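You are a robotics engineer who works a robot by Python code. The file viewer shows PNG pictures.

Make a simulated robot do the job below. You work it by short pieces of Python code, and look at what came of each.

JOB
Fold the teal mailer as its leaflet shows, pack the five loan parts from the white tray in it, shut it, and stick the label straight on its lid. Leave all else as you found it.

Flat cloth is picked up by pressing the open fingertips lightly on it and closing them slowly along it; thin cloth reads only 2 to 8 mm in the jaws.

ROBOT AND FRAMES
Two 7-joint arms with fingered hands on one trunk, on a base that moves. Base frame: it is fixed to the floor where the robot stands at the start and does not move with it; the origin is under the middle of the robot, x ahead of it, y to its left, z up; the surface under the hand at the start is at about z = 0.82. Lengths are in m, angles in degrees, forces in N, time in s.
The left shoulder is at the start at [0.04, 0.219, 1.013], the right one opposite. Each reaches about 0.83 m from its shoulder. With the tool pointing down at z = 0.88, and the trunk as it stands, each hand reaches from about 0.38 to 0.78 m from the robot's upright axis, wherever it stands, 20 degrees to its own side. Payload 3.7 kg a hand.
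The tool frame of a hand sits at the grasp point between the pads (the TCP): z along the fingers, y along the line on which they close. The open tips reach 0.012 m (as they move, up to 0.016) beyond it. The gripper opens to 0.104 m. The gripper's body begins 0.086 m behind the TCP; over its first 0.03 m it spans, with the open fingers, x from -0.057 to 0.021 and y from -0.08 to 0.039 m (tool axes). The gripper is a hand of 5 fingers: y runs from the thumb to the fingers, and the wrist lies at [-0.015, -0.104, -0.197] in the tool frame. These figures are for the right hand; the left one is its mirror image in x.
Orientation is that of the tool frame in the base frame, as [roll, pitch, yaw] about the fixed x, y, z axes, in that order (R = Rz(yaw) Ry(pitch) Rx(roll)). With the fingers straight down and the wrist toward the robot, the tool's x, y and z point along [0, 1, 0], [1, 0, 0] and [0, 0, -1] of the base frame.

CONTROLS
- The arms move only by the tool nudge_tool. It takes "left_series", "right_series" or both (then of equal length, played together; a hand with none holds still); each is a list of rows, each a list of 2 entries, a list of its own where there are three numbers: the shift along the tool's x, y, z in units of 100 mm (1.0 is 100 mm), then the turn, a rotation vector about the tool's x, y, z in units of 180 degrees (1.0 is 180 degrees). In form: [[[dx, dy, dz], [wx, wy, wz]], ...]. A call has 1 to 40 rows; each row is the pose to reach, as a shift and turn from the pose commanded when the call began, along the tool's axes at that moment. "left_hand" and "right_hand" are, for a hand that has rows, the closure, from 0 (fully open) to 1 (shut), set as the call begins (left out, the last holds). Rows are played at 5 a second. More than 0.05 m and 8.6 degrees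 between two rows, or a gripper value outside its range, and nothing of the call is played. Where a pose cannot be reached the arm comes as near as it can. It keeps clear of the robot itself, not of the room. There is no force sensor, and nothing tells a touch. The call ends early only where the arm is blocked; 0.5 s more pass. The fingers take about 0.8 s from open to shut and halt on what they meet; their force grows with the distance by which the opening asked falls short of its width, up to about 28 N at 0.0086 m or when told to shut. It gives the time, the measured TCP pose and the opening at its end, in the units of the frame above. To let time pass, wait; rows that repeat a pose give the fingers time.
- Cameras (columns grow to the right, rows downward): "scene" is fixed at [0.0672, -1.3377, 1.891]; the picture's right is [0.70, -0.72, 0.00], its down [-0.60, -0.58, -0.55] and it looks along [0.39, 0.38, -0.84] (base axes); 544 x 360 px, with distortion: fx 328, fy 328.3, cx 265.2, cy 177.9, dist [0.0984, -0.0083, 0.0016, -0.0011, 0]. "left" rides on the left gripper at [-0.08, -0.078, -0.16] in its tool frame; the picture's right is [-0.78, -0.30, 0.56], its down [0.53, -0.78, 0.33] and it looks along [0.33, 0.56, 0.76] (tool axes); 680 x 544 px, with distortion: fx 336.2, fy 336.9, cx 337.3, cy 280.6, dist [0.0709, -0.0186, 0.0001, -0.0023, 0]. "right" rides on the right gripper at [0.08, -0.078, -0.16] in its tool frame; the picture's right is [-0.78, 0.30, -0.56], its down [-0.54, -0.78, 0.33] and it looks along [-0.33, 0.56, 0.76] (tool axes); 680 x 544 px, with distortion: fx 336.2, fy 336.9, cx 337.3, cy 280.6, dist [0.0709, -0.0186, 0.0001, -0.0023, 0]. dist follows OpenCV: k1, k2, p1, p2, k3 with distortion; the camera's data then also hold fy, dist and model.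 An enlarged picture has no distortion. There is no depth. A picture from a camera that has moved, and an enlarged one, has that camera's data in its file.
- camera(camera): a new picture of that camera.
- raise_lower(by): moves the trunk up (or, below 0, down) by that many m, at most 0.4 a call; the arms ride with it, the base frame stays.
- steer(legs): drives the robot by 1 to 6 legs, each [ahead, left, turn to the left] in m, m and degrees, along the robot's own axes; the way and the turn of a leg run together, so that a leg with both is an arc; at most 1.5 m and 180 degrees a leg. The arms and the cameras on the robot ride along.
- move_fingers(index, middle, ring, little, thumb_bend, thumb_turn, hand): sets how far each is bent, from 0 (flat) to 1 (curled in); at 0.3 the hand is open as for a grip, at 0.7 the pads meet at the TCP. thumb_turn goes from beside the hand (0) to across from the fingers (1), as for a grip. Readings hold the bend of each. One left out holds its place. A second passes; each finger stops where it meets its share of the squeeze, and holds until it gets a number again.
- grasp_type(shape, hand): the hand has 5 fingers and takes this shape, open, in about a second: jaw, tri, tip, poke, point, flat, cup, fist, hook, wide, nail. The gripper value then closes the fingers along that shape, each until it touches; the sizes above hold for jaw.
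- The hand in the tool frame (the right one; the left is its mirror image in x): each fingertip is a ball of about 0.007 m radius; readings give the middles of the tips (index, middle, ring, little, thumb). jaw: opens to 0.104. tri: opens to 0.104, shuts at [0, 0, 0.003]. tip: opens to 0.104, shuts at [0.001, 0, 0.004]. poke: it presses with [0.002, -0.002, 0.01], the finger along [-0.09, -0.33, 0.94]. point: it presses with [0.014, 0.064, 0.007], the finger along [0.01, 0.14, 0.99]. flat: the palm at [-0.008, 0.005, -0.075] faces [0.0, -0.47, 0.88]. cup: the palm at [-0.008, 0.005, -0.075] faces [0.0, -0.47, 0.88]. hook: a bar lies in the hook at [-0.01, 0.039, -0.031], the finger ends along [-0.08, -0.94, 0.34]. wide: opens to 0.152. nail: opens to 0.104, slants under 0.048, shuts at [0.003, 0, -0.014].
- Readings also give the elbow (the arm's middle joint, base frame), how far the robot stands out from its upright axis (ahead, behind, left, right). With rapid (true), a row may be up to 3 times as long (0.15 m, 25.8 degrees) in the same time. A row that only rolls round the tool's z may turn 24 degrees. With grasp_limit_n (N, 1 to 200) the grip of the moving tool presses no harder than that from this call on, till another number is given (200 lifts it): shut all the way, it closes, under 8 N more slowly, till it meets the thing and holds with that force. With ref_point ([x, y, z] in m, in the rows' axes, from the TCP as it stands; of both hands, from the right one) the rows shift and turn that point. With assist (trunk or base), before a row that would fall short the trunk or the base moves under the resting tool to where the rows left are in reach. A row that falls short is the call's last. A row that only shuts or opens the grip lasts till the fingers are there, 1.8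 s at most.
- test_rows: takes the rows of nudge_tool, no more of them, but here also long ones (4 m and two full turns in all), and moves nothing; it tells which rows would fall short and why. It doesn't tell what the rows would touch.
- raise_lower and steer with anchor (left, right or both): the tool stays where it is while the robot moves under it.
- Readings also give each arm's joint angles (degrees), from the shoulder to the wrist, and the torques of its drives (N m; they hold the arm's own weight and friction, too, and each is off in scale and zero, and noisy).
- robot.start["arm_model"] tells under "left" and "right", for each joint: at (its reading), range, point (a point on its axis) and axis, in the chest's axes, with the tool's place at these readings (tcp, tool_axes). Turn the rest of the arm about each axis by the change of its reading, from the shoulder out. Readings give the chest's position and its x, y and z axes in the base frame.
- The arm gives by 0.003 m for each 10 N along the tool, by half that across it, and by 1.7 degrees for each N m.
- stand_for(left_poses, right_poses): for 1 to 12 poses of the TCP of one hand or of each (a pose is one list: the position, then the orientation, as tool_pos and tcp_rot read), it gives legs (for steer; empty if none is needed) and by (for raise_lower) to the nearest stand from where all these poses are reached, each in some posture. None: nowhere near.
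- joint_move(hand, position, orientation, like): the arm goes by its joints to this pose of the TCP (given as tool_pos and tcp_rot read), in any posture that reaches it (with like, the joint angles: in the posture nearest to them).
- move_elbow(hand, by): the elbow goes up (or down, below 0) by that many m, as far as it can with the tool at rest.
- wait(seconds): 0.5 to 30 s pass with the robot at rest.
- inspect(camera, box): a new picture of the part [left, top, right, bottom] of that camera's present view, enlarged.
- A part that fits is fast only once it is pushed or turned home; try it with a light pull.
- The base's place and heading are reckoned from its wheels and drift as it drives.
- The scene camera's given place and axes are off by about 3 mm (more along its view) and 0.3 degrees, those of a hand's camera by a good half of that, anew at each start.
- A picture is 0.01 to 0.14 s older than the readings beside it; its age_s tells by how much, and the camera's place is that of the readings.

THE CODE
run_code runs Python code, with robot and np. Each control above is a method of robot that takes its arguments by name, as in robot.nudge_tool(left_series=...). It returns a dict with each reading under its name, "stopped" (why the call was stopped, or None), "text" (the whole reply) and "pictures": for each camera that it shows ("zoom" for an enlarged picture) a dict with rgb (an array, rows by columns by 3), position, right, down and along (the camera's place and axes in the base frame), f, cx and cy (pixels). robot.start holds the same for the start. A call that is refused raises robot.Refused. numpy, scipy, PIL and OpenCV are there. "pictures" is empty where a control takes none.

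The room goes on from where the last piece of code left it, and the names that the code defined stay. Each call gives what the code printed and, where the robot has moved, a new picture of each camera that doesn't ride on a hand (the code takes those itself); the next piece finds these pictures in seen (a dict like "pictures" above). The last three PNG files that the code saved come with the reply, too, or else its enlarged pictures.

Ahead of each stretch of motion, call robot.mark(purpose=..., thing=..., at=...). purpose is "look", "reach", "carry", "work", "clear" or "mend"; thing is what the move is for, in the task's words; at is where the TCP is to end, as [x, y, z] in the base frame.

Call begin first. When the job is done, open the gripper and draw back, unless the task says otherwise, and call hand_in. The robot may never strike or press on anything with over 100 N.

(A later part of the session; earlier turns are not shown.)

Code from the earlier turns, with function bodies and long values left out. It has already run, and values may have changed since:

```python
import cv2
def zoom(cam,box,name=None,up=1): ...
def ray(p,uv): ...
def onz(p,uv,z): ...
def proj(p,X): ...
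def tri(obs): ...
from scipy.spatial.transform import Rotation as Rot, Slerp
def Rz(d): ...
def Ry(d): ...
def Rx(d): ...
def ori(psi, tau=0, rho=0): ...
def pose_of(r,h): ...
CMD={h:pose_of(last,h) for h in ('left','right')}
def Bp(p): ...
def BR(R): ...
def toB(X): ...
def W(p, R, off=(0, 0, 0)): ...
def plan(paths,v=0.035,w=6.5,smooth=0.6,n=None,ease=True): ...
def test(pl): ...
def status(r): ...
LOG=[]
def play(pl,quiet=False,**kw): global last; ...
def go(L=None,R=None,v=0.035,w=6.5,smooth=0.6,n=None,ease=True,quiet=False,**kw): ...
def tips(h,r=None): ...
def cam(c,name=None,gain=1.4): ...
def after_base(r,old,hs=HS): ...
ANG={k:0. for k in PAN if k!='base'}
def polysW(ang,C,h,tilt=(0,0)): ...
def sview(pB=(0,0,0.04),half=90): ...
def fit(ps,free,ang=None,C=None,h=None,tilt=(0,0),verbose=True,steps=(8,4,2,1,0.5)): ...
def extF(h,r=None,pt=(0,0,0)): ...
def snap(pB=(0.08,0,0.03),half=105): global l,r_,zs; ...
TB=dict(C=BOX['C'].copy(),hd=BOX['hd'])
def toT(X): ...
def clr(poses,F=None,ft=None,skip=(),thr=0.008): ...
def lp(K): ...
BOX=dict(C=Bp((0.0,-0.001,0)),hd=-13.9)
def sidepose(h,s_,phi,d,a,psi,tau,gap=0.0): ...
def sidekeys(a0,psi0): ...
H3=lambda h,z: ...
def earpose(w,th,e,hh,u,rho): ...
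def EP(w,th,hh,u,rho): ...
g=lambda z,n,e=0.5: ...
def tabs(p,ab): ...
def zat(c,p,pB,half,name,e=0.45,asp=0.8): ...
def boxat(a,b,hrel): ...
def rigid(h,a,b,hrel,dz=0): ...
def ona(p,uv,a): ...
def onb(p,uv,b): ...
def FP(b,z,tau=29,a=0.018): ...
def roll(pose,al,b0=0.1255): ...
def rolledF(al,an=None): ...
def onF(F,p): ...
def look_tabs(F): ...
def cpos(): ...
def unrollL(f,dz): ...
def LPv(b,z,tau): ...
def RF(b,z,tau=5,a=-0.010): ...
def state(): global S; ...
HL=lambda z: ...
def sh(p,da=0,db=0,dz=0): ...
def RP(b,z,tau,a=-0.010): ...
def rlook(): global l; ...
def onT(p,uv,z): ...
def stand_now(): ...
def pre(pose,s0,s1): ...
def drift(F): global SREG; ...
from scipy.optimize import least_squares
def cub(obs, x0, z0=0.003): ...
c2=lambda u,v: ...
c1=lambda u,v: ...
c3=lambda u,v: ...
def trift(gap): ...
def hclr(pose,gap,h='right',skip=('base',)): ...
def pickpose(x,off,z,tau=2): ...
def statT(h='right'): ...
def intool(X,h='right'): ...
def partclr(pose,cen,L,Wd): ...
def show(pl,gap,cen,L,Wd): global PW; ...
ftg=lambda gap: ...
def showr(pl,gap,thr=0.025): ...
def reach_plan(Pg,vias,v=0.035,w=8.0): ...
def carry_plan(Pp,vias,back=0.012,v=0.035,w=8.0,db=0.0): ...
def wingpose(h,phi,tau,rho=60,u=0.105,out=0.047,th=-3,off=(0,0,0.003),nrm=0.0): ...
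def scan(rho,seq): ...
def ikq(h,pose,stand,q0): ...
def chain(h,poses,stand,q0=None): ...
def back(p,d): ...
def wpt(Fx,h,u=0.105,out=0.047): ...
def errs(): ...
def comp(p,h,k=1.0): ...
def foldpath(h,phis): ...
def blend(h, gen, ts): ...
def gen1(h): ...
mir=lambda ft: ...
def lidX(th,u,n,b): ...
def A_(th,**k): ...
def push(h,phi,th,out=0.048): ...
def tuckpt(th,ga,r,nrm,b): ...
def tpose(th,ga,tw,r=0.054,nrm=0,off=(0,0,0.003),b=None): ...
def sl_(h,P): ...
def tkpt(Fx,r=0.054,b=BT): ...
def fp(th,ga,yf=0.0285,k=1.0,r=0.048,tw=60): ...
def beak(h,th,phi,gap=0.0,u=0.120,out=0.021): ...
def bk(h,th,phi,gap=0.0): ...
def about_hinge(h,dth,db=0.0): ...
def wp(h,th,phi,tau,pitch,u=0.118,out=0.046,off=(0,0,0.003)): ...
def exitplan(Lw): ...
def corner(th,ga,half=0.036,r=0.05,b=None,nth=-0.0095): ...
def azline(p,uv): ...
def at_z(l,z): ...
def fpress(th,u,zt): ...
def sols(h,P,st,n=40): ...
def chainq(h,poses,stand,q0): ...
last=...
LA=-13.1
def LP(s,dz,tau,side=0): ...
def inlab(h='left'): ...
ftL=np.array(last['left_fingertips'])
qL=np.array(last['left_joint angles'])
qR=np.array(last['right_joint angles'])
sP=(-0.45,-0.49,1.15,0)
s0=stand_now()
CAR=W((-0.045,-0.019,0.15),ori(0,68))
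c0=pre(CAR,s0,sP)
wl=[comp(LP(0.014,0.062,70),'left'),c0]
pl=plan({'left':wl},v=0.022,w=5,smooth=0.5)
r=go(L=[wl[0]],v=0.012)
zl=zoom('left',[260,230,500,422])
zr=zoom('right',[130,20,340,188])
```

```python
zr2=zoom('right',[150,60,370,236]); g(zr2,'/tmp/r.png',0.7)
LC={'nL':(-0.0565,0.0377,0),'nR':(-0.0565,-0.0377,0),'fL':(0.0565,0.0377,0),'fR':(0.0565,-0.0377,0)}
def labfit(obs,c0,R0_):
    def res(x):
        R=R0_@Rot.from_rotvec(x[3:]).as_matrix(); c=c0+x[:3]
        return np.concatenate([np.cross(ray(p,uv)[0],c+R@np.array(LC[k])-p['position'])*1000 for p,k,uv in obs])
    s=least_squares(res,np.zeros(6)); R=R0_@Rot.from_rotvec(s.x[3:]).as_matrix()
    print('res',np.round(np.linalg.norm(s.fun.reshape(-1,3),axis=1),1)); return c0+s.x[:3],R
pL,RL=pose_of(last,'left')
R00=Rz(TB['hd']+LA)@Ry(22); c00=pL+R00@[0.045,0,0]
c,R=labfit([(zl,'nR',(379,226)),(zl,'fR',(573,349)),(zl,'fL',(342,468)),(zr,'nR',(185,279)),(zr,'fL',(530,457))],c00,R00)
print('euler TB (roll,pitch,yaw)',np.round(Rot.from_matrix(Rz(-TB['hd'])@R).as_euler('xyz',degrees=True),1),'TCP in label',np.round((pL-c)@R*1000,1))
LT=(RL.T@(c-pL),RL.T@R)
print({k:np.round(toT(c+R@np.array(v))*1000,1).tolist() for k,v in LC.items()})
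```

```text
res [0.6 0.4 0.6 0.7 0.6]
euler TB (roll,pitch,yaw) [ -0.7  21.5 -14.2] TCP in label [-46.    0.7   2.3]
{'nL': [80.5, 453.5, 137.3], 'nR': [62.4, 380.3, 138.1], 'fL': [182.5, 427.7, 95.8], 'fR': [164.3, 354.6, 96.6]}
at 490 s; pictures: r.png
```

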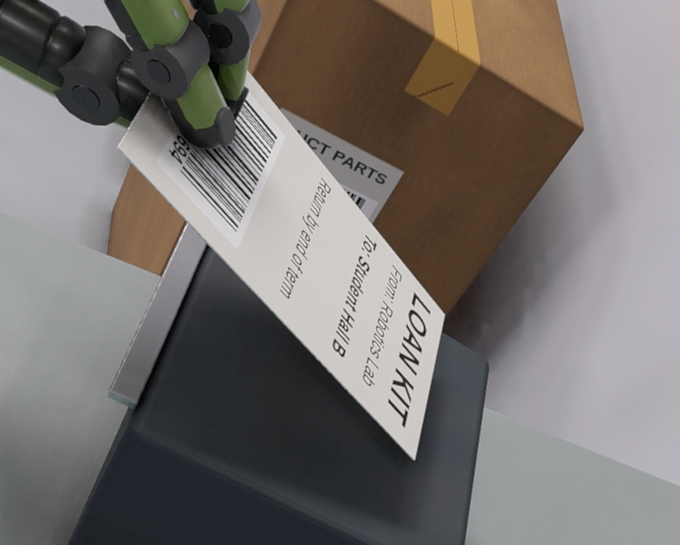

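```python
s0=stand_now(); CAR=W((-0.048,-0.019,0.152),ori(1,70)); c0=pre(CAR,s0,sP)
robot.mark(purpose='carry',thing='label',at=list(map(float,CAR[0])))
r=go(L=[c0],v=0.025,w=5)
if not r['stopped']:
    old=list(r['robot x, y, heading']); s0=stand_now()
    d=Rz(-s0[3])@[sP[0]-s0[0],sP[1]-s0[1],0]
    r=robot.steer(legs=[[float(d[0]),float(d[1]),0.0]]); last=r; LOG.append(r); after_base(r,old); status(r); print(stand_now())
S=snap((0,0,0.07),70)
g(S[0],'/tmp/l.png',0.7);g(S[1],'/tmp/r.png',0.7);g(S[2],'/tmp/s.png',0.7)
```

```text
t=492.2 
  l B [-136.6  733.9  149.5] err [ 5.4  0.4 -2.5] 0.6deg gap 0.0 q [ 49  32 -88 116 -58 -81  96] elb z 0.9686
  r B [-30.7 615.8 166.6] err [ 4.5  3.5 -3.4] 0.9deg gap 0.0023 q [ 111   25 -128   67  -20   39  122] elb z 1.2443
t=496.9 
  l B [-38.  -20.5 151.2] err [-0.2  1.1 -0.8] 0.1deg gap 0.0 q [ 49  32 -88 116 -58 -81  96] elb z 0.968
  r B [  67.5 -140.2  166.8] err [-0.8  3.  -3.2] 1.0deg gap 0.0023 q [ 111   25 -128   67  -20   39  122] elb z 1.2442
(np.float64(-0.4408401657391684), np.float64(-0.48662918356144635), 1.1496, np.float64(-0.7522777147909103))
at 497 s; pictures: scene, l.png, r.png, s.png
```

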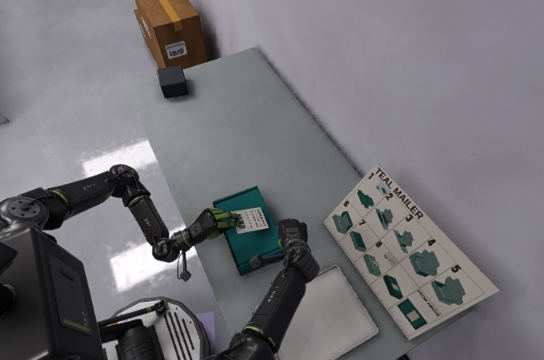

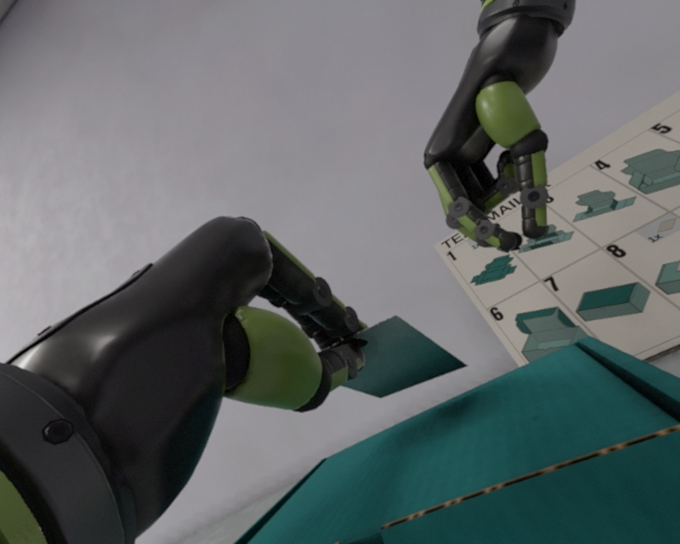

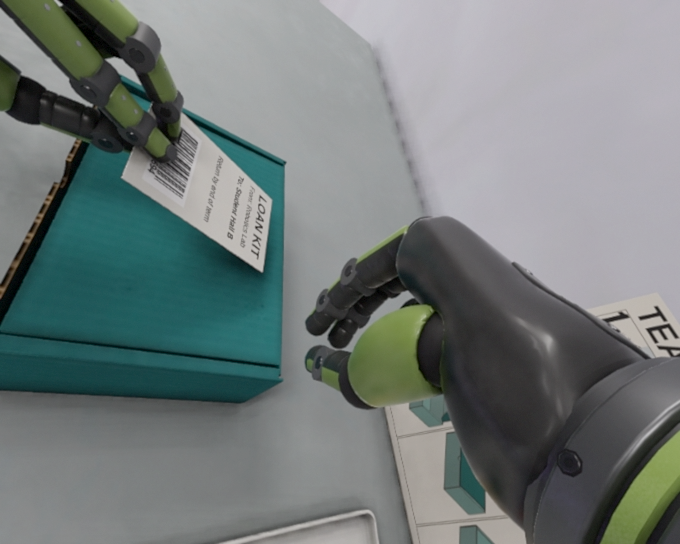

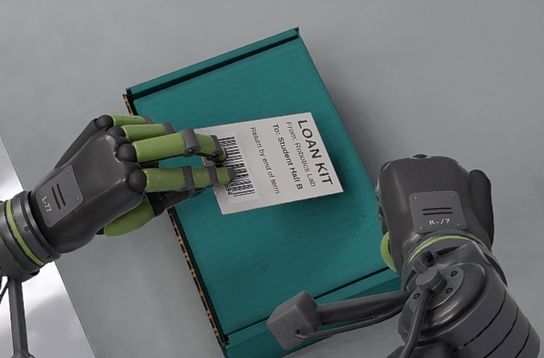

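```python
F=fit(S[:2],['x','y','h','lid']); Fr=fit([S[1]],['x','y','h']); Fl=fit([S[0]],['x','y','h']); Fs=fit([S[2]],['x','y','h'])
zt=zoom('scene',[392,290,436,336]); g(zt,'/tmp/s.png',0.7)
zr=zoom('right',[60,60,330,276]); zl=zoom('left',[300,290,500,450]); g(zr,'/tmp/r.png',0.7); g(zl,'/tmp/l.png',0.6)
```

```text
fit loss 16611/102141 C in B [  2.3 -11.6   0. ] hd -22.86 tilt [0 0] {'lid': 90.9}
fit loss 10754/47413 C in B [ 1.4 -9.9  0. ] hd -22.13 tilt [0 0] {}
fit loss 5392/54728 C in B [ 11.3 -11.4   0. ] hd -19.51 tilt [0 0] {}
fit loss 8728/36655 C in B [-9.   3.6  0. ] hd -22.64 tilt [0 0] {}
at 497 s; pictures: s.png, r.png, l.png
```

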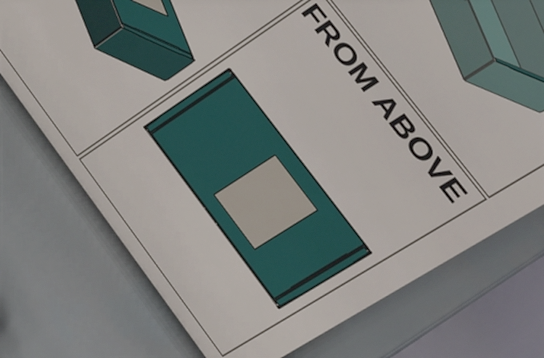

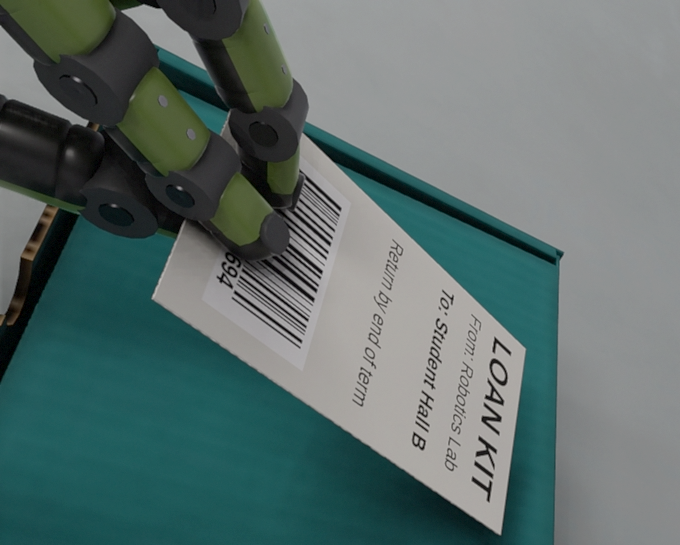

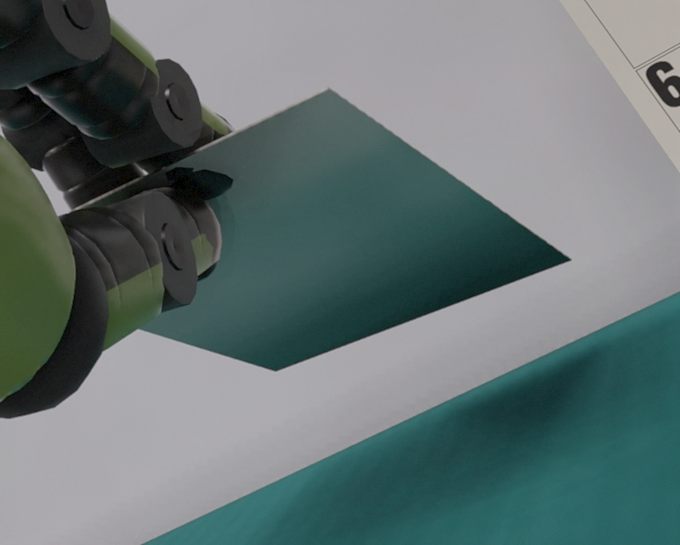

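```python
H=cv2.getPerspectiveTransform(np.float32([(230,68),(371,253),(279,308),(145,127)]),np.float32([(83,125.5),(83,-125.5),(-83,-125.5),(-83,125.5)]))
q=cv2.perspectiveTransform(np.float32([[(275,155),(317,211),(256,249),(215,193)]]),H)[0]; print(np.round(q,1),q.mean(0))
zs2=sview((0,0,0.07),60)
Z={'r1':zoom('right',[245,135,315,191]),'r2':zoom('right',[230,345,300,401]),'l1':zoom('left',[290,430,360,486]),'l2':zoom('left',[550,315,620,371]),'r3':zoom('right',[0,290,70,346]),'r4':zoom('right',[30,130,120,202])}
im=np.vstack([np.hstack([Z[k]['rgb'][:544,:680] for k in row]) for row in (('r1','r2'),('l1','l2'))]); g({'rgb':im},'/tmp/c.png',0.6)
im=np.hstack([Z[k]['rgb'][:544,:680] for k in ('r3','r4')]); g({'rgb':im},'/tmp/d.png',0.6); g(zs2,'/tmp/s.png',0.7)
PW=polysW(ANG,BOX['C'],BOX['hd'],(0,0))
for k in ('sL','sR','rL','lid','F'): print(k,np.round(toB(np.array(PW[k]))*1000,1).tolist())
```

```text
[[ 56.8  18.2]
 [ 56.2 -57.4]
 [-56.2 -57.4]
 [-55.4  19.2]] [  0.369  -19.3635]
sL [[-82.5, 124.5, 1.0], [-82.5, 124.5, 80.0], [82.5, 124.5, 80.0], [82.5, 124.5, 1.0]]
sR [[-82.5, -124.5, 1.0], [-82.5, -124.5, 80.0], [82.5, -124.5, 80.0], [82.5, -124.5, 1.0]]
rL [[-78.0, 124.5, 80.0], [-78.0, 118.5, 80.2], [78.0, 118.5, 80.2], [78.0, 124.5, 80.0]]
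lid [[85.4, -114.0, 78.9], [-73.6, -114.0, 79.5], [-73.6, 114.0, 79.5], [85.4, 114.0, 78.9]]
F [[-81.0, -122.0, 1.0], [-85.0, -122.0, 78.9], [-85.0, -11.0, 78.9], [-84.6, -7.0, 70.9], [-84.4, -0.0, 68.4], [-84.6, 7.0, 70.9], [-85.0, 11.0, 78.9], [-85.0, 122.0, 78.9], [-81.0, 122.0, 1.0]]
at 497 s; pictures: c.png, d.png, s.png
```

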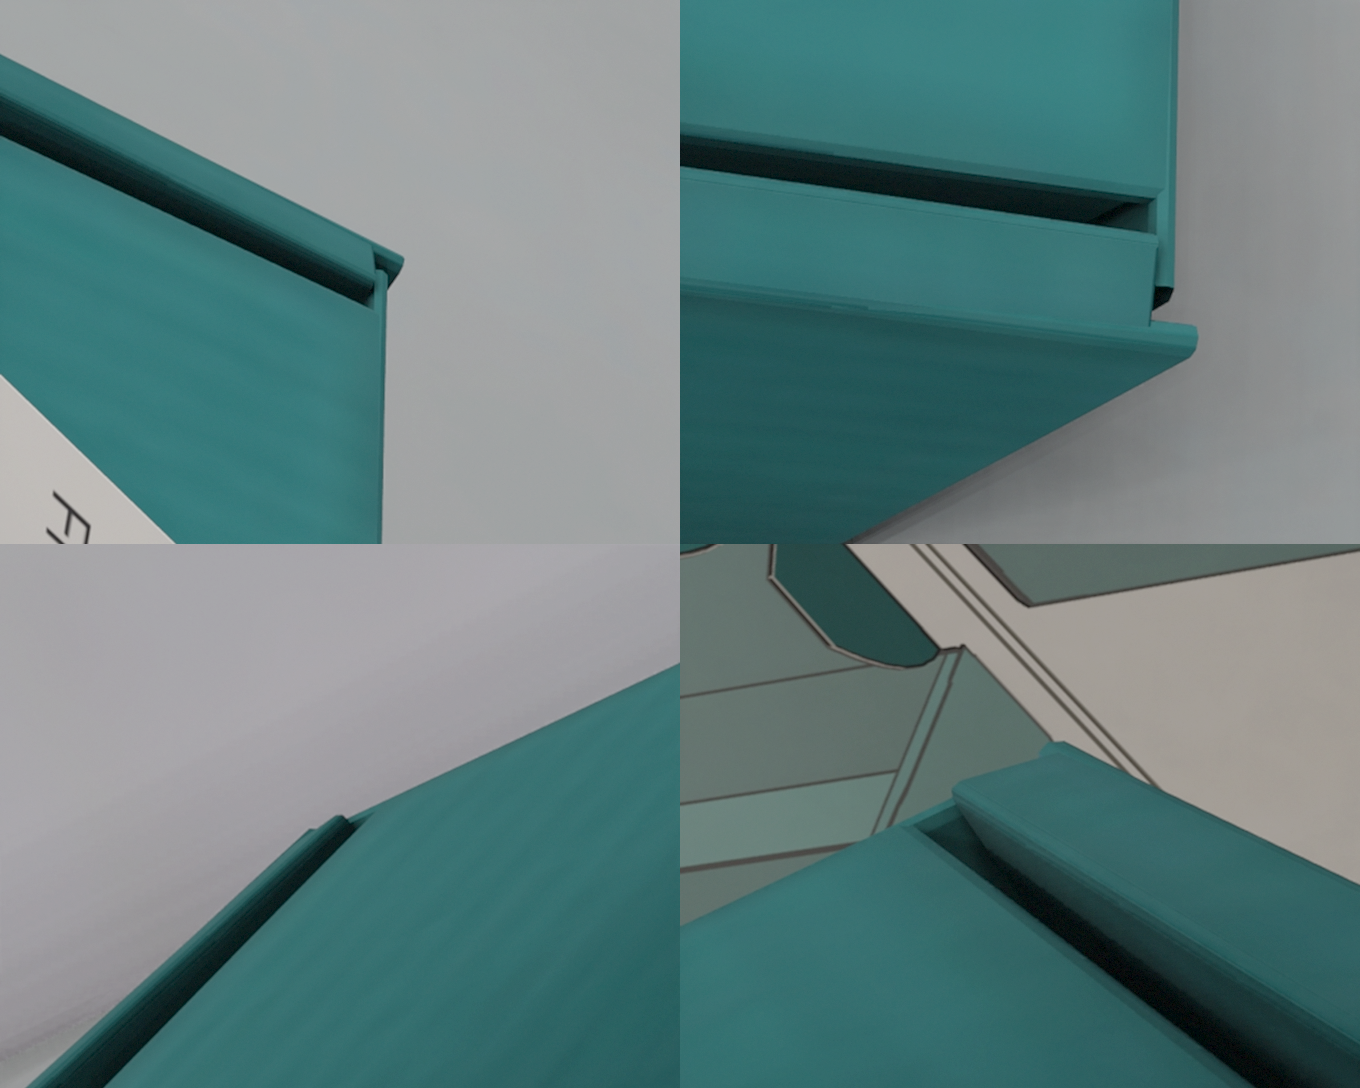

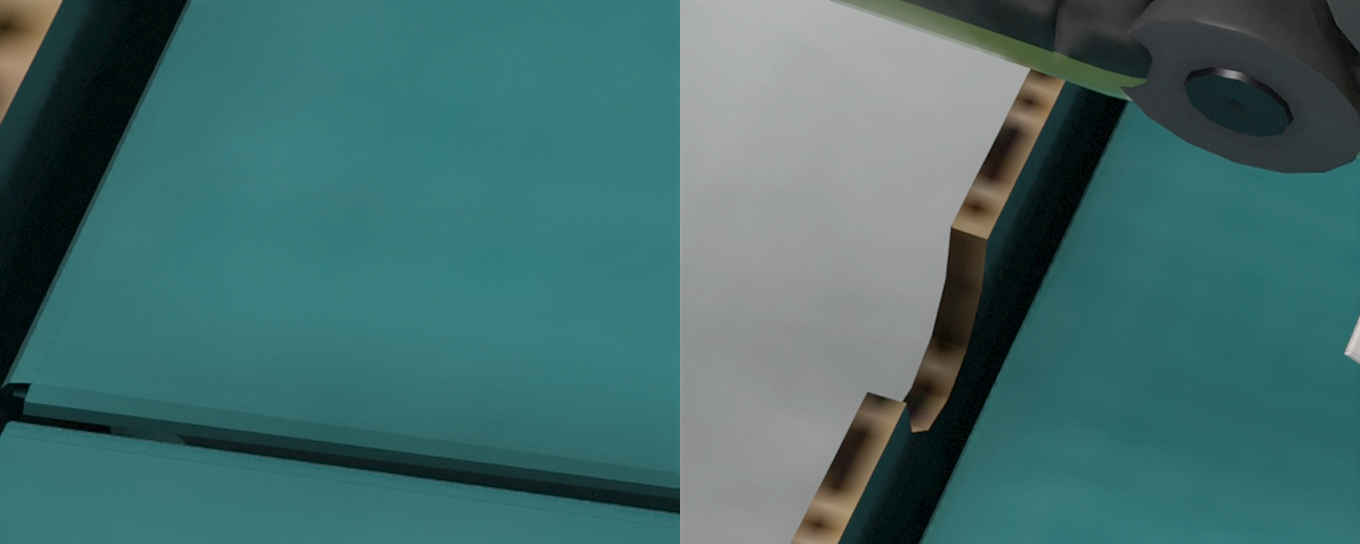

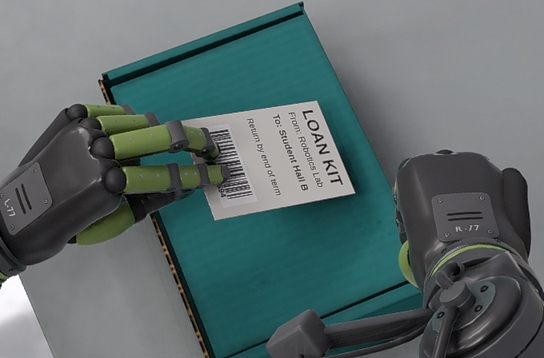

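```python
for k,o in {'lidRL':[(Z['r1'],(372,308)),(Z['l1'],(360,276))],'lidRR':[(Z['r2'],(480,195)),(Z['l2'],(228,281))],'tipRR':[(Z['r2'],(516,335)),(Z['l2'],(377,200))]}.items():
    x,e=tri(o); print(k,np.round(toB(x)*1000,1),np.round(np.array(e)*1000,1))
for zz in (0.078,0.080):
  print('z',zz)
  for k,(p,uv) in {'tipRL':('r1',(403,261)),'tipRR':('r2',(516,335)),'lidRL':('r1',(372,308)),'lidRR':('r2',(480,195)),'lidFR':('r3',(8,384)),'lidF1':('r3',(190,0)),'lidF2':('r4',(448,100)),'lidF3':('r4',(240,544)),'nL':('r4',(290,232)),'nR':('r4',(206,398)),'lidR1':('r3',(680,482))}.items():
    print('  ',k,np.round(toB(onz(Z[p],np.array([uv],float),0.821+zz)[0])*1000,1))
pL,RL=pose_of(last,'left')
c,R=labfit([(zl,'nR',(329,89)),(zl,'fR',(571,260)),(zl,'fL',(276,371)),(zr,'nR',(152,298)),(zr,'fL',(526,349)),(zr,'fR',(501,534))],pL+RL@LT[0],RL@LT[1])
print('euler B',np.round(Rot.from_matrix(Rz(-BOX['hd'])@R).as_euler('xyz',degrees=True),1),'TCP in label',np.round((pL-c)@R*1000,1))
print({k:np.round(toB(c+R@np.array(v))*1000,1).tolist() for k,v in LC.items()})
c2,R2=labfit([(zr,'nR',(152,298)),(zr,'fL',(526,349)),(zr,'fR',(501,534))],c,R)
print('right only euler B',np.round(Rot.from_matrix(Rz(-BOX['hd'])@R2).as_euler('xyz',degrees=True),1),np.round(toB(c2)*1000,1),np.round(toB(c)*1000,1))
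```

```text
lidRL [ 82.3 104.1  80.6] [0.6 0.6]
lidRR [  79.2 -124.3   82.4] [0.4 0.4]
tipRR [  82.2 -135.4   82.6] [0.8 0.8]
z 0.078
   tipRL [ 87.8 117.5  78. ]
   tipRR [  85.  -133.2   78. ]
   lidRL [ 83.7 106.7  78. ]
   lidRR [  81.7 -122.3   78. ]
   lidFR [ -76.7 -121.9   78. ]
   lidF1 [-76.3 -98.3  78. ]
   lidF2 [-74.9  27.2  78. ]
   lidF3 [-75.6 -32.7  78. ]
   nL [-81.5   3.6  78. ]
   nR [-81.9 -18.4  78. ]
   lidR1 [ -47.2 -122.3   78. ]
z 0.08
   tipRL [ 86.6 114.7  80. ]
   tipRR [  83.9 -133.8   80. ]
   lidRL [ 82.6 104.   80. ]
   lidRR [  80.6 -123.    80. ]
   lidFR [ -76.4 -122.7   80. ]
   lidF1 [-76.1 -99.3  80. ]
   lidF2 [-74.6  25.2  80. ]
   lidF3 [-75.3 -34.1  80. ]
   nL [-81.2   1.8  80. ]
   nR [-81.5 -20.   80. ]
   lidR1 [ -47.1 -123.    80. ]
res [0.2 0.1 0.6 0.7 0.3 0.8]
euler B [ 5.6 25.   0. ] TCP in label [-47.2   1.1   2.7]
{'nL': [-46.1, 16.3, 155.9], 'nR': [-49.2, -58.8, 149.3], 'fL': [56.3, 16.3, 108.2], 'fR': [53.3, -58.7, 101.6]}
res [0. 0. 0.]
right only euler B [ 5.6 24.4 -0.2] [  4.3 -18.3 125.4] [  3.6 -21.2 128.7]
at 497 s; pictures: none, as the robot has not moved
```

```python
drift((ANG,Bp((0.0026,-0.0097,0)),BOX['hd']-0.55,(0,0)))
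ANG['K']=90.5; ANG['lid']=90.5
LT=(RL.T@(c-pL),RL.T@R); print(last['left_fingertips'],last['left_bend'])
def labpose(a,b,z,pitch,yaw=0,roll=0):
    # hand pose that puts the label's far-edge middle at box point (a,b,z)
    Rl=BR(Rz(yaw)@Ry(pitch)@Rx(roll)); cl=Bp((a,b,z))-Rl@[0.0565,0,0]; Rh=Rl@LT[1].T
    return (cl-Rh@LT[0],Rh)
E=errs(); print(E)
PL=labpose(0.0565,-0.0193,0.0855,21); print(np.round(toB(PL[0])*1000,1))
PRh=W((0.058,-0.075,0.125),ori(70,10))
pl=plan({'left':[comp(PL,'left')],'right':[comp(PRh,'right')]},v=0.018,w=4); print(len(pl['left']),test(pl)[:80])
print(clr({'left':PL,'right':PRh},thr=0.025))
print(clr({'left':labpose(0.0565,-0.0193,0.0805,20),'right':W((0.047,-0.011,0.097),ori(70,10))},thr=0.025))
```

```text
[[-0.0088, 0.001, 0.0039], [0.0093, 0.0021, 0.0041], [0.0243, -0.0045, -0.0657], [0.0368, -0.0049, -0.0698], [0.0012, -0.0087, 0.0025]] [0.7, 0.71, 1.0, 1.0, 0.69, 1.0]
{'left': array([ 0.0002,  0.0011, -0.0008]), 'right': array([ 0.0003,  0.0031, -0.0032])}
[-39.4 -18.2 125.2]
5 every row is in reach
left fingertips at the last pose, as now bent (base frame)
l.thenar/F:21 l.thumb/F:18 l.thumb/lid:16 l.thumb/tuck:19
l.thenar/F:14 l.thumb/F:11 l.thenar/lid:20 l.thumb/lid:9 l.thenar/tuck:20 l.thumb/tuck:12 r.middle/K:20 r.index/lid:8 r.middle/lid:8 r.thumb/lid:4
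at 497 s; pictures: scene
```

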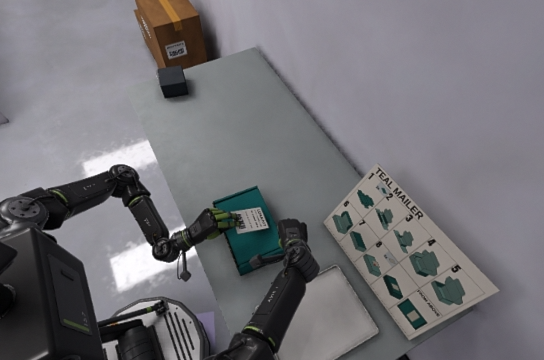

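```python
ft=np.array(last['left_fingertips']); print(np.round((ft-LT[0])@LT[1]*1000,1)[[0,1,4]])
for r in LOG[-6:]: print(r['clock'],np.round(np.array(r['left_fingertips'])[[0,1,4]]*1000,1).tolist())
```

```text
[[-43.4  -7.6   4.9]
 [-43.4  10.6   4.2]
 [-44.    1.4  -5.8]]
485.0 [[-9.2, 24.7, 4.2], [9.2, 25.3, 4.7], [0.1, -26.6, 2.9]]
486.8 [[-8.6, 4.4, 4.7], [9.3, 3.6, 3.5], [-0.4, -10.1, 2.9]]
488.3 [[-8.2, 1.9, 3.2], [9.3, 2.1, 4.1], [-0.1, -8.1, 3.0]]
489.8 [[-8.2, 1.9, 3.2], [9.3, 2.1, 4.1], [1.2, -8.7, 2.5]]
492.2 [[-8.2, 1.9, 3.2], [9.3, 2.1, 4.1], [1.2, -8.7, 2.5]]
496.9 [[-8.8, 1.0, 3.9], [9.3, 2.1, 4.1], [1.2, -8.7, 2.5]]
at 497 s; pictures: none, as the robot has not moved
```

```python
robot.mark(purpose='carry',thing='label',at=list(map(float,PL[0])))
r=play(pl); print(r['left_fingertips'])
l=cam('left'); r_=cam('right'); g(r_,'/tmp/a.png',0.7)
pL,RL=pose_of(last,'left'); c=pL+RL@LT[0]; R=RL@LT[1]
def zbox(camn,p,X,half):
    u,v=proj(p,X)[0]; return zoom(camn,[u-half,v-half*0.8,u+half,v+half*0.8])
zr=zbox('right',r_,c+R@[0.01,0,0],130); zl=zbox('left',l,c+R@[0.0,-0.015,0],100)
g(zr,'/tmp/r.png',0.7); g(zl,'/tmp/l.png',0.6)
```

```text
t=498.4 
  l B [-39.3 -18.3 125. ] err [-0.1  1.  -1. ] 0.5deg gap 0.0 q [ 45  28 -88 108 -66 -84 105] elb z 0.946
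  r B [ 56.4 -75.4 124.9] err [-2.5  2.6 -3.3] 1.0deg gap 0.0023 q [ 107   18 -128   67  -20   32  124] elb z 1.2267
[[-0.0088, 0.001, 0.0039], [0.0093, 0.0021, 0.0041], [0.0243, -0.0045, -0.0657], [0.0368, -0.0049, -0.0698], [0.0012, -0.0087, 0.0025]]
at 498 s; pictures: scene, a.png, r.png, l.png
```

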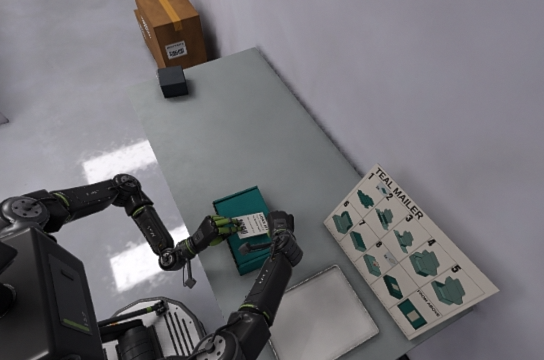

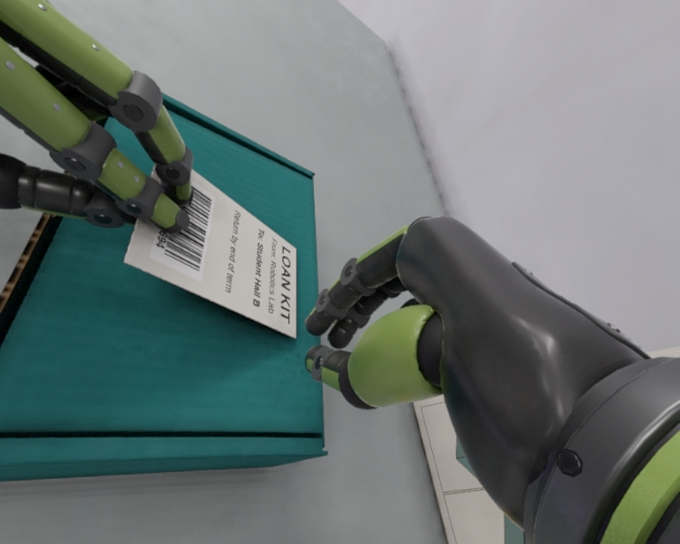

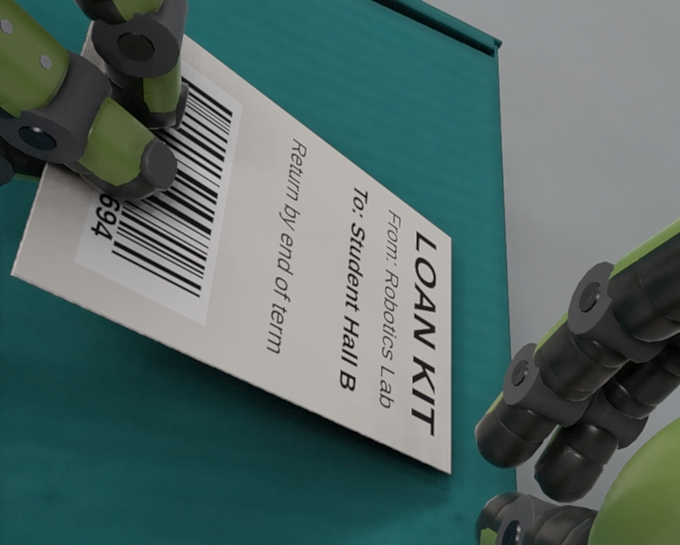

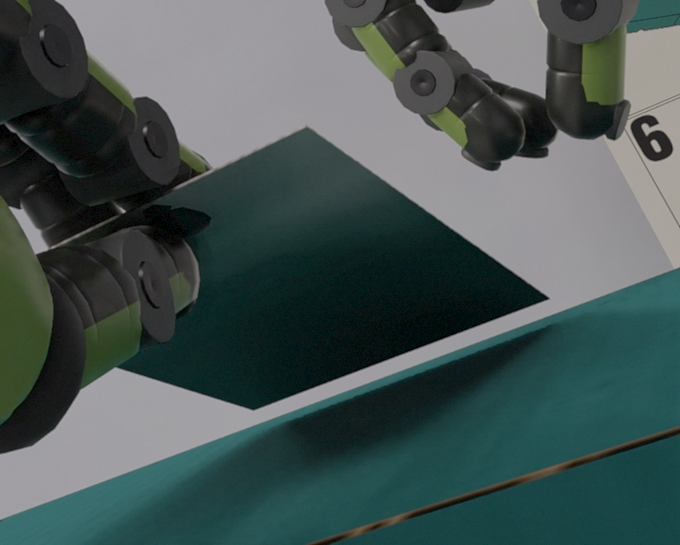

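```python
c,R=labfit([(zl,'nR',(307,127)),(zl,'fR',(549,298)),(zl,'fL',(254,409)),(zr,'nR',(11,274)),(zr,'fL',(451,239)),(zr,'fR',(451,473))],c,R)
print('euler B',np.round(Rot.from_matrix(Rz(-BOX['hd'])@R).as_euler('xyz',degrees=True),1),'TCP in label',np.round((pL-c)@R*1000,1))
print({k:np.round(toB(c+R@np.array(v))*1000,1).tolist() for k,v in LC.items()})
zr3=zoom('right',[290,410,350,458]); zr4=zoom('right',[280,150,340,198]); zr5=zoom('right',[0,400,60,448])
im=np.hstack([z['rgb'][:544,:680] for z in (zr3,zr4)]); g({'rgb':im},'/tmp/c.png',0.6)
print('rear edge',np.round(toB(onz(zr,np.array([(498,70),(511,330)],float),0.821+0.080))*1000,1),'lidRL',np.round(toB(onz(zr,np.array([(493,57)],float),0.821+0.081))*1000,1))
print('far edge, right cam at z=86.5',np.round(toB(onz(zr,np.array([(451,239),(451,473)],float),0.821+0.0865))*1000,1))
# height of the rear edge as the left camera sees it
for uv in [(0,519),(340,391),(680,268)]:
    v=ray(zl,uv)[0]; o=toB(zl['position']); vb=v@Rz(BOX['hd']); print(np.round((o+vb*(0.079-o[0])/vb[0])*1000,1))
```

```text
res [0.2 0.2 0.8 0.5 0.5 1. ]
euler B [-0.1 20.8 -0.4] TCP in label [-46.2   1.    2.9]
{'nL': [-49.7, 18.4, 125.9], 'nR': [-50.2, -57.0, 126.1], 'fL': [55.9, 17.6, 85.8], 'fR': [55.4, -57.8, 85.9]}
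rear edge [[ 79.2 108.   80. ]
 [ 79.5  -4.1  80. ]] lidRL [[ 76.5 112.3  81. ]]
far edge, right cam at z=86.5 [[ 54.9  16.5  86.5]
 [ 54.5 -57.3  86.5]]
[ 79.  115.6  81.1]
[79.   3.5 81.5]
[ 79.  -82.   80.9]
at 498 s; pictures: c.png
```

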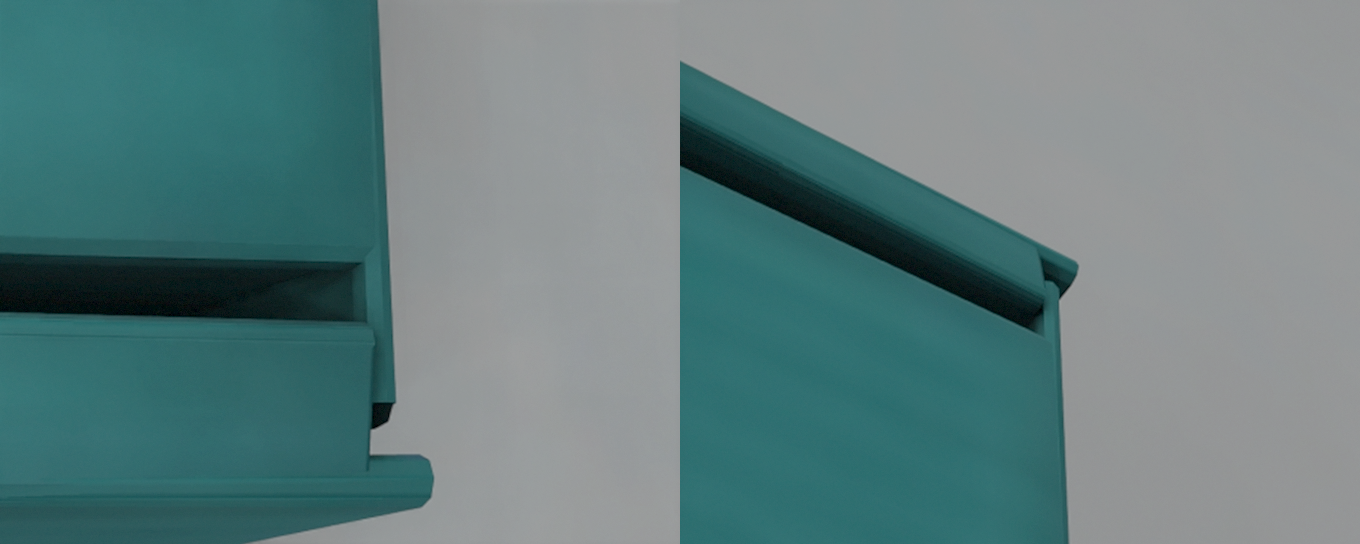

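```python
LT=(RL.T@(c-pL),RL.T@R); E=errs()
Rh=Rz(0.45)@CMD['left'][1]
tb=toB(pL)
def LH(pitch):
    # TCP for the label pivoting in the pinch with its far edge at (56.5,-19.3,81)
    d=0.0565+0.0462; p=np.radians(pitch)
    return (Bp((0.0565-d*np.cos(p)+0.0029*np.sin(p),-0.0193+0.001,0.081+d*np.sin(p)+0.0029*np.cos(p)))-E['left'],Rh)
th=np.array(last['right_fingertips'][4])
def RT(a,b,z,o=ori(70,10)): return comp(W((a,b,z),o,th),'right')
pr=plan({'right':[RT(0.051,-0.026,0.108),RT(0.050,-0.0193,0.0965)]},n=5,smooth=0.4)['right']+[RT(0.050,-0.0193,0.0925),RT(0.050,-0.0193,0.090)]
plL=[LH(22.3),LH(20.8),LH(19.5),LH(18.3),LH(17.5),LH(17.5),LH(17.5)]
plL[0]=(0.5*(CMD['left'][0]+LH(20.8)[0]),Rh)
pl={'left':plL,'right':pr}; print(test(pl)[:60])
for a,b in zip(plL,pr): print(np.round(toB(a[0]+E['left'])*1000,1),np.round(toB(b[0]+E['right']+b[1]@th)*1000,1),clr({'left':(a[0]+E['left'],a[1]),'right':(b[0]+E['right'],b[1])},thr=0.008))
```

```text
every row is in reach
left fingertips at the last pose, as n
[-38.9 -18.3 122.6] [ 53.4 -74.5 117.7] 
[-38.5 -18.3 120.2] [ 52.5 -56.6 114.2] 
[-39.3 -18.3 118. ] [ 51.6 -39.1 110.2] 
[-40.1 -18.3 116. ] [ 50.6 -24.4 102.1] l.thumb/lid:7
[-40.6 -18.3 114.6] [ 50.  -19.3  96.5] l.thumb/lid:6
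[-40.6 -18.3 114.6] [ 50.  -19.3  92.5] l.thumb/lid:6 r.thumb/lid:5
[-40.6 -18.3 114.6] [ 50.  -19.3  90. ] l.thumb/lid:6 r.index/lid:6 r.middle/lid:7 r.thumb/lid:3
at 498 s; pictures: scene
```

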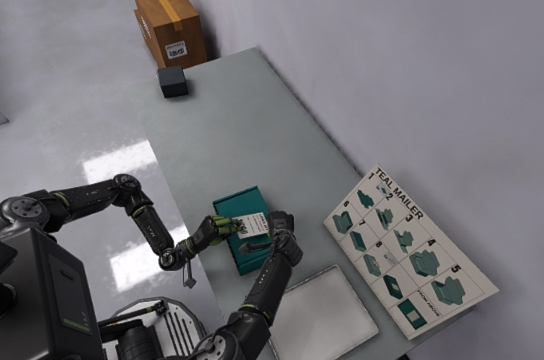

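```python
robot.mark(purpose='carry',thing='label',at=list(map(float,plL[-1][0])))
f0=extF('right')
r=play(pl); print(np.round(tips('right')*1000,1)[[0,1,4]],r['right_fingertips'][4],f0,extF('right'))
l=cam('left'); r_=cam('right'); g(r_,'/tmp/a.png',0.7)
pL,RL=pose_of(last,'left')
zr=zbox('right',r_,Bp((0.02,-0.019,0.09)),150); zl=zbox('left',l,Bp((0.0,-0.034,0.098)),100)
g(zr,'/tmp/r.png',0.7); g(zl,'/tmp/l.png',0.6)
```

```text
t=500.3 
  l B [-41.8 -18.7 113.5] err [-1.3  0.6 -2.1] 0.4deg gap 0.0 q [ 44  27 -89 106 -68 -84 106] elb z 0.9411
  r B [ 52.1 -10.   96.2] err [-2.8  3.  -2.3] 0.9deg gap 0.0025 q [ 101   10 -124   60  -27   29  131] elb z 1.196
[[ 46.7   0.7  93.3]
 [ 62.5  -3.5  94.1]
 [ 50.3 -17.2  92.6]] [-0.0007, -0.0079, 0.0024] [ 1.7  2.2 -1.7] [ 0.8  2.  -7. ]
at 500 s; pictures: scene, a.png, r.png, l.png
```

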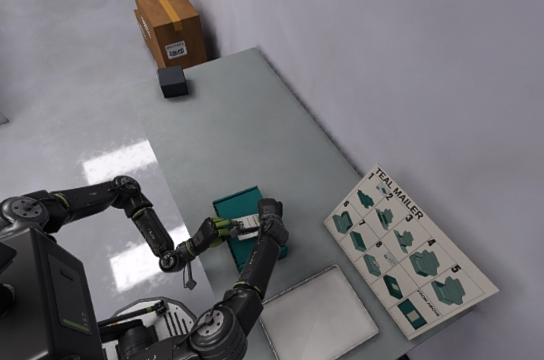

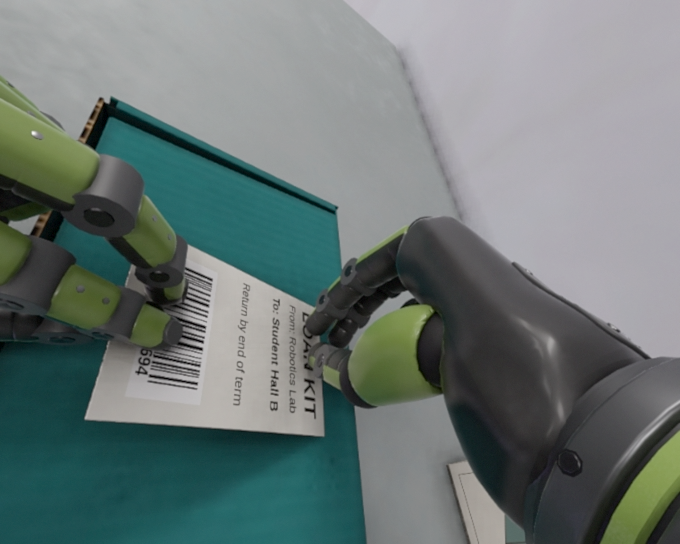

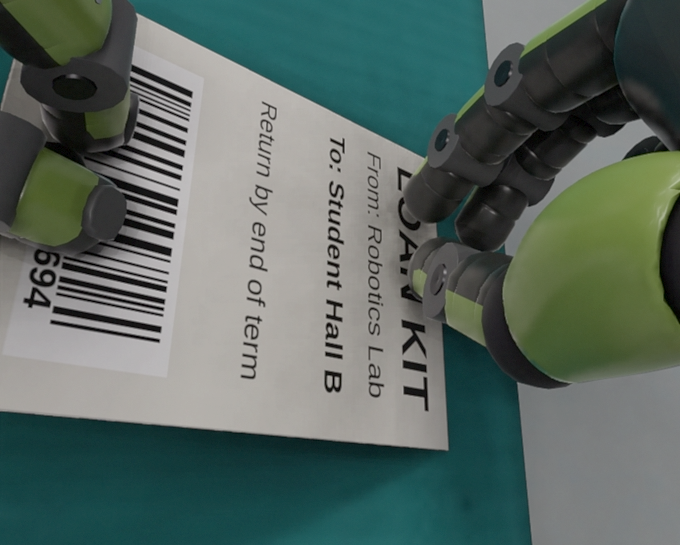

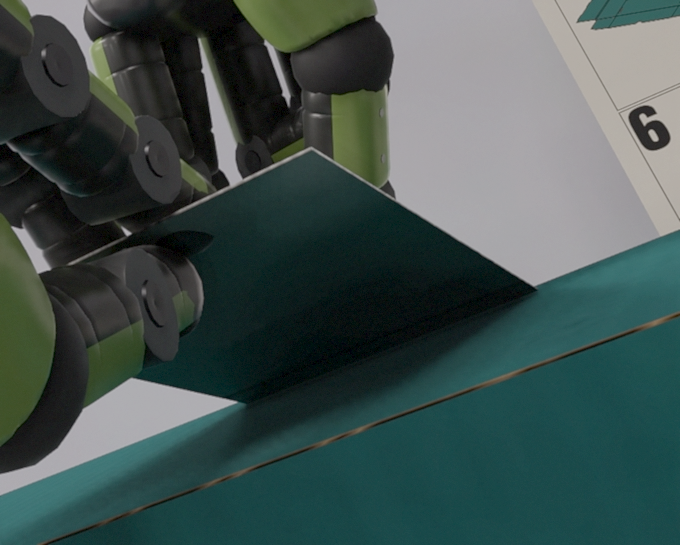

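```python
c,R=labfit([(zl,'nR',(310,147)),(zl,'fR',(538,290)),(zl,'fL',(246,404)),(r_,'nR',(85,419.5)),(zr,'fR',(449,449))],pL+RL@LT[0],RL@LT[1])
print('euler B',np.round(Rot.from_matrix(Rz(-BOX['hd'])@R).as_euler('xyz',degrees=True),1),'TCP in label',np.round((pL-c)@R*1000,1))
print({k:np.round(toB(c+R@np.array(v))*1000,1).tolist() for k,v in LC.items()})
print('rear edge',np.round(toB(onz(zr,np.array([(482,0),(531,543)],float),0.821+0.080))*1000,1))
print('far edge',np.round(toB(onz(zr,np.array([(438,226),(449,449)],float),0.821+0.081))*1000,1))
print(np.round(tips('left')*1000,1)[[0,1,4]])
```

```text
res [0.6 0.9 0.6 0.4 1.6]
euler B [ 0.2 17.8  0.4] TCP in label [-46.8  -2.1   1.5]
{'nL': [-51.7, 21.1, 115.1], 'nR': [-51.2, -54.3, 114.9], 'fL': [55.9, 21.9, 80.6], 'fR': [56.4, -53.5, 80.4]}
rear edge [[ 78.3  90.7  80. ]
 [ 78.  -71.9  80. ]]
far edge [[ 54.9   2.8  81. ]
 [ 55.1 -52.2  81. ]]
[[-37.4 -27.3 114.2]
 [-37.6  -9.2 113.5]
 [-41.1 -18.9 105.3]]
at 500 s; pictures: none, as the robot has not moved
```

```python
L0=CMD['left']; R0_=CMD['right']
plL=[sh(L0,0,0,0.001),sh(L0,0,0,0.002),sh(L0,0,0,0.003),sh(L0,-0.002,0,0.003),sh(L0,-0.006,0,0.003),sh(L0,-0.011,0,0.003),sh(L0,-0.016,0,0.003),sh(L0,-0.022,0,0.003),sh(L0,-0.03,0,0.004),sh(L0,-0.038,0,0.008)]
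dz=[0,0,0,0,-0.0002,-0.0005,-0.001,-0.0018,-0.0026,-0.003]
plR=[sh(R0_,0,0,d) for d in dz]
robot.mark(purpose='clear',thing='label',at=list(map(float,plL[-1][0])))
r=play({'left':plL,'right':plR},left_hand=0.89); print(np.round(tips('right')*1000,1)[[0,1,4]],np.round(tips('left')*1000,1)[[0,1,4]],extF('right'))
l=cam('left'); r_=cam('right'); g(r_,'/tmp/a.png',0.7)
zr=zbox('right',r_,Bp((0.01,-0.019,0.08)),150); g(zr,'/tmp/r.png',0.7); g(l,'/tmp/l.png',0.6)
```

```text
t=502.8 
  l B [-79.6 -18.5 123.8] err [-1.2  0.8  0.2] 0.3deg gap 0.0139 q [ 42  29 -90 113 -70 -88 102] elb z 0.9374
  r B [50.7 -9.5 94.2] err [-4.2  3.5 -1.3] 1.0deg gap 0.0011 q [ 100   10 -124   60  -27   29  131] elb z 1.1954
[[ 45.3   1.2  91.3]
 [ 61.1  -3.   92. ]
 [ 46.5 -18.5  89. ]] [[-71.4 -25.8 136. ]
 [-72.4  -7.9 134.6]
 [-80.9 -20.1 109.8]] [ 1.9  2.1 -7.2]
at 503 s; pictures: scene, a.png, r.png, l.png
```

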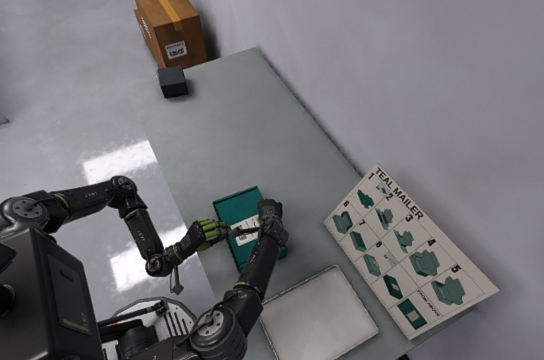

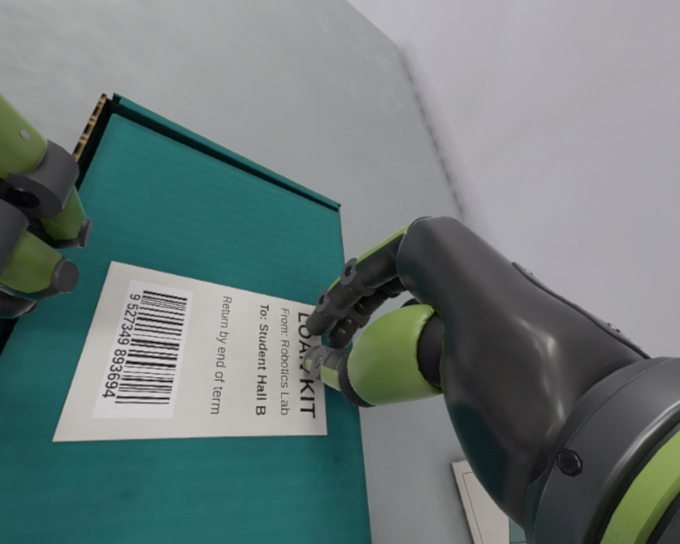

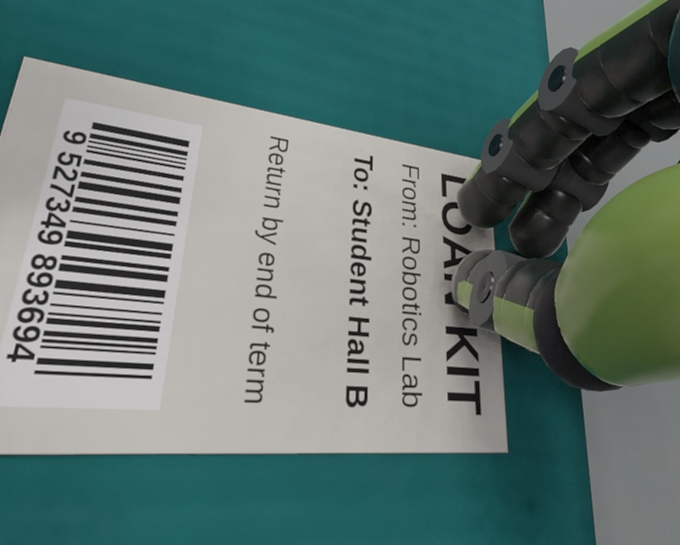

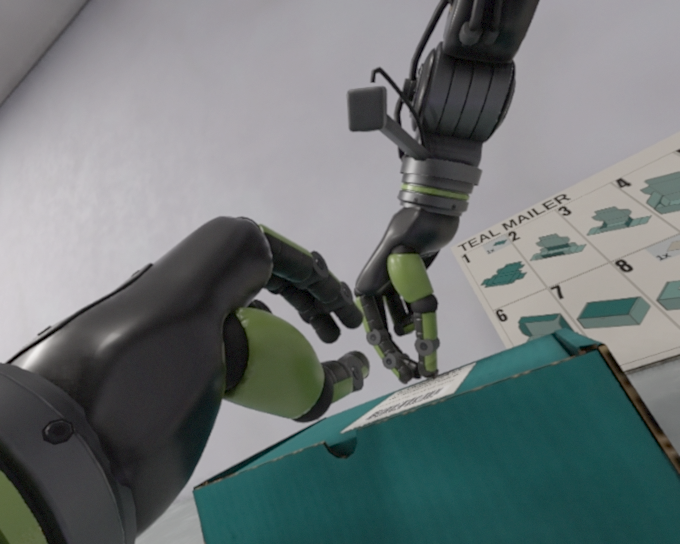

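```python
def onB(p,uv,z): return np.round(toB(onz(p,np.array(uv,float),0.821+z))*1000,1)
def ang2(P): d=P[1]-P[0]; return round(float(np.degrees(np.arctan2(d[1],d[0]))),2)
for z in (0.079,0.0805):
    n=onB(r_,[(111,261),(53,441)],z); le=onB(zr,[(24,57),(475,160)],z); re=onB(zr,[(0,453),(508,452)],z); fe=onB(zr,[(508,452),(494,228)],z); K=onB(zr,[(596,544),(543,0)],z)
    ll=onB(r_,[(112,112),(337,210)],z)
    print(z,'near',n.tolist(),'left',ang2(le),'right',ang2(re),'far',ang2(fe),fe.tolist(),'| rear',ang2(K),K.tolist(),'lid left',ang2(ll),ll.tolist())
zl=zbox('left',l,Bp((0.0,-0.019,0.08)),80); g(zl,'/tmp/l.png',0.6)
```

```text
0.079 near [[-58.6, 16.8, 79.0], [-56.8, -56.9, 79.0]] left 2.06 right 1.31 far 91.03 [[56.3, -54.2, 79.0], [55.3, 1.4, 79.0]] | rear 90.03 [[80.5, -73.7, 79.0], [80.4, 90.5, 79.0]] lid left 2.89 [[-79.1, 110.3, 79.0], [77.5, 118.2, 79.0]]
0.0805 near [[-58.6, 15.9, 80.5], [-56.8, -57.1, 80.5]] left 2.08 right 1.32 far 91.04 [[55.2, -54.4, 80.5], [54.2, 0.6, 80.5]] | rear 90.04 [[79.2, -73.8, 80.5], [79.1, 89.0, 80.5]] lid left 2.88 [[-78.9, 108.6, 80.5], [76.2, 116.4, 80.5]]
at 503 s; pictures: l.png
```

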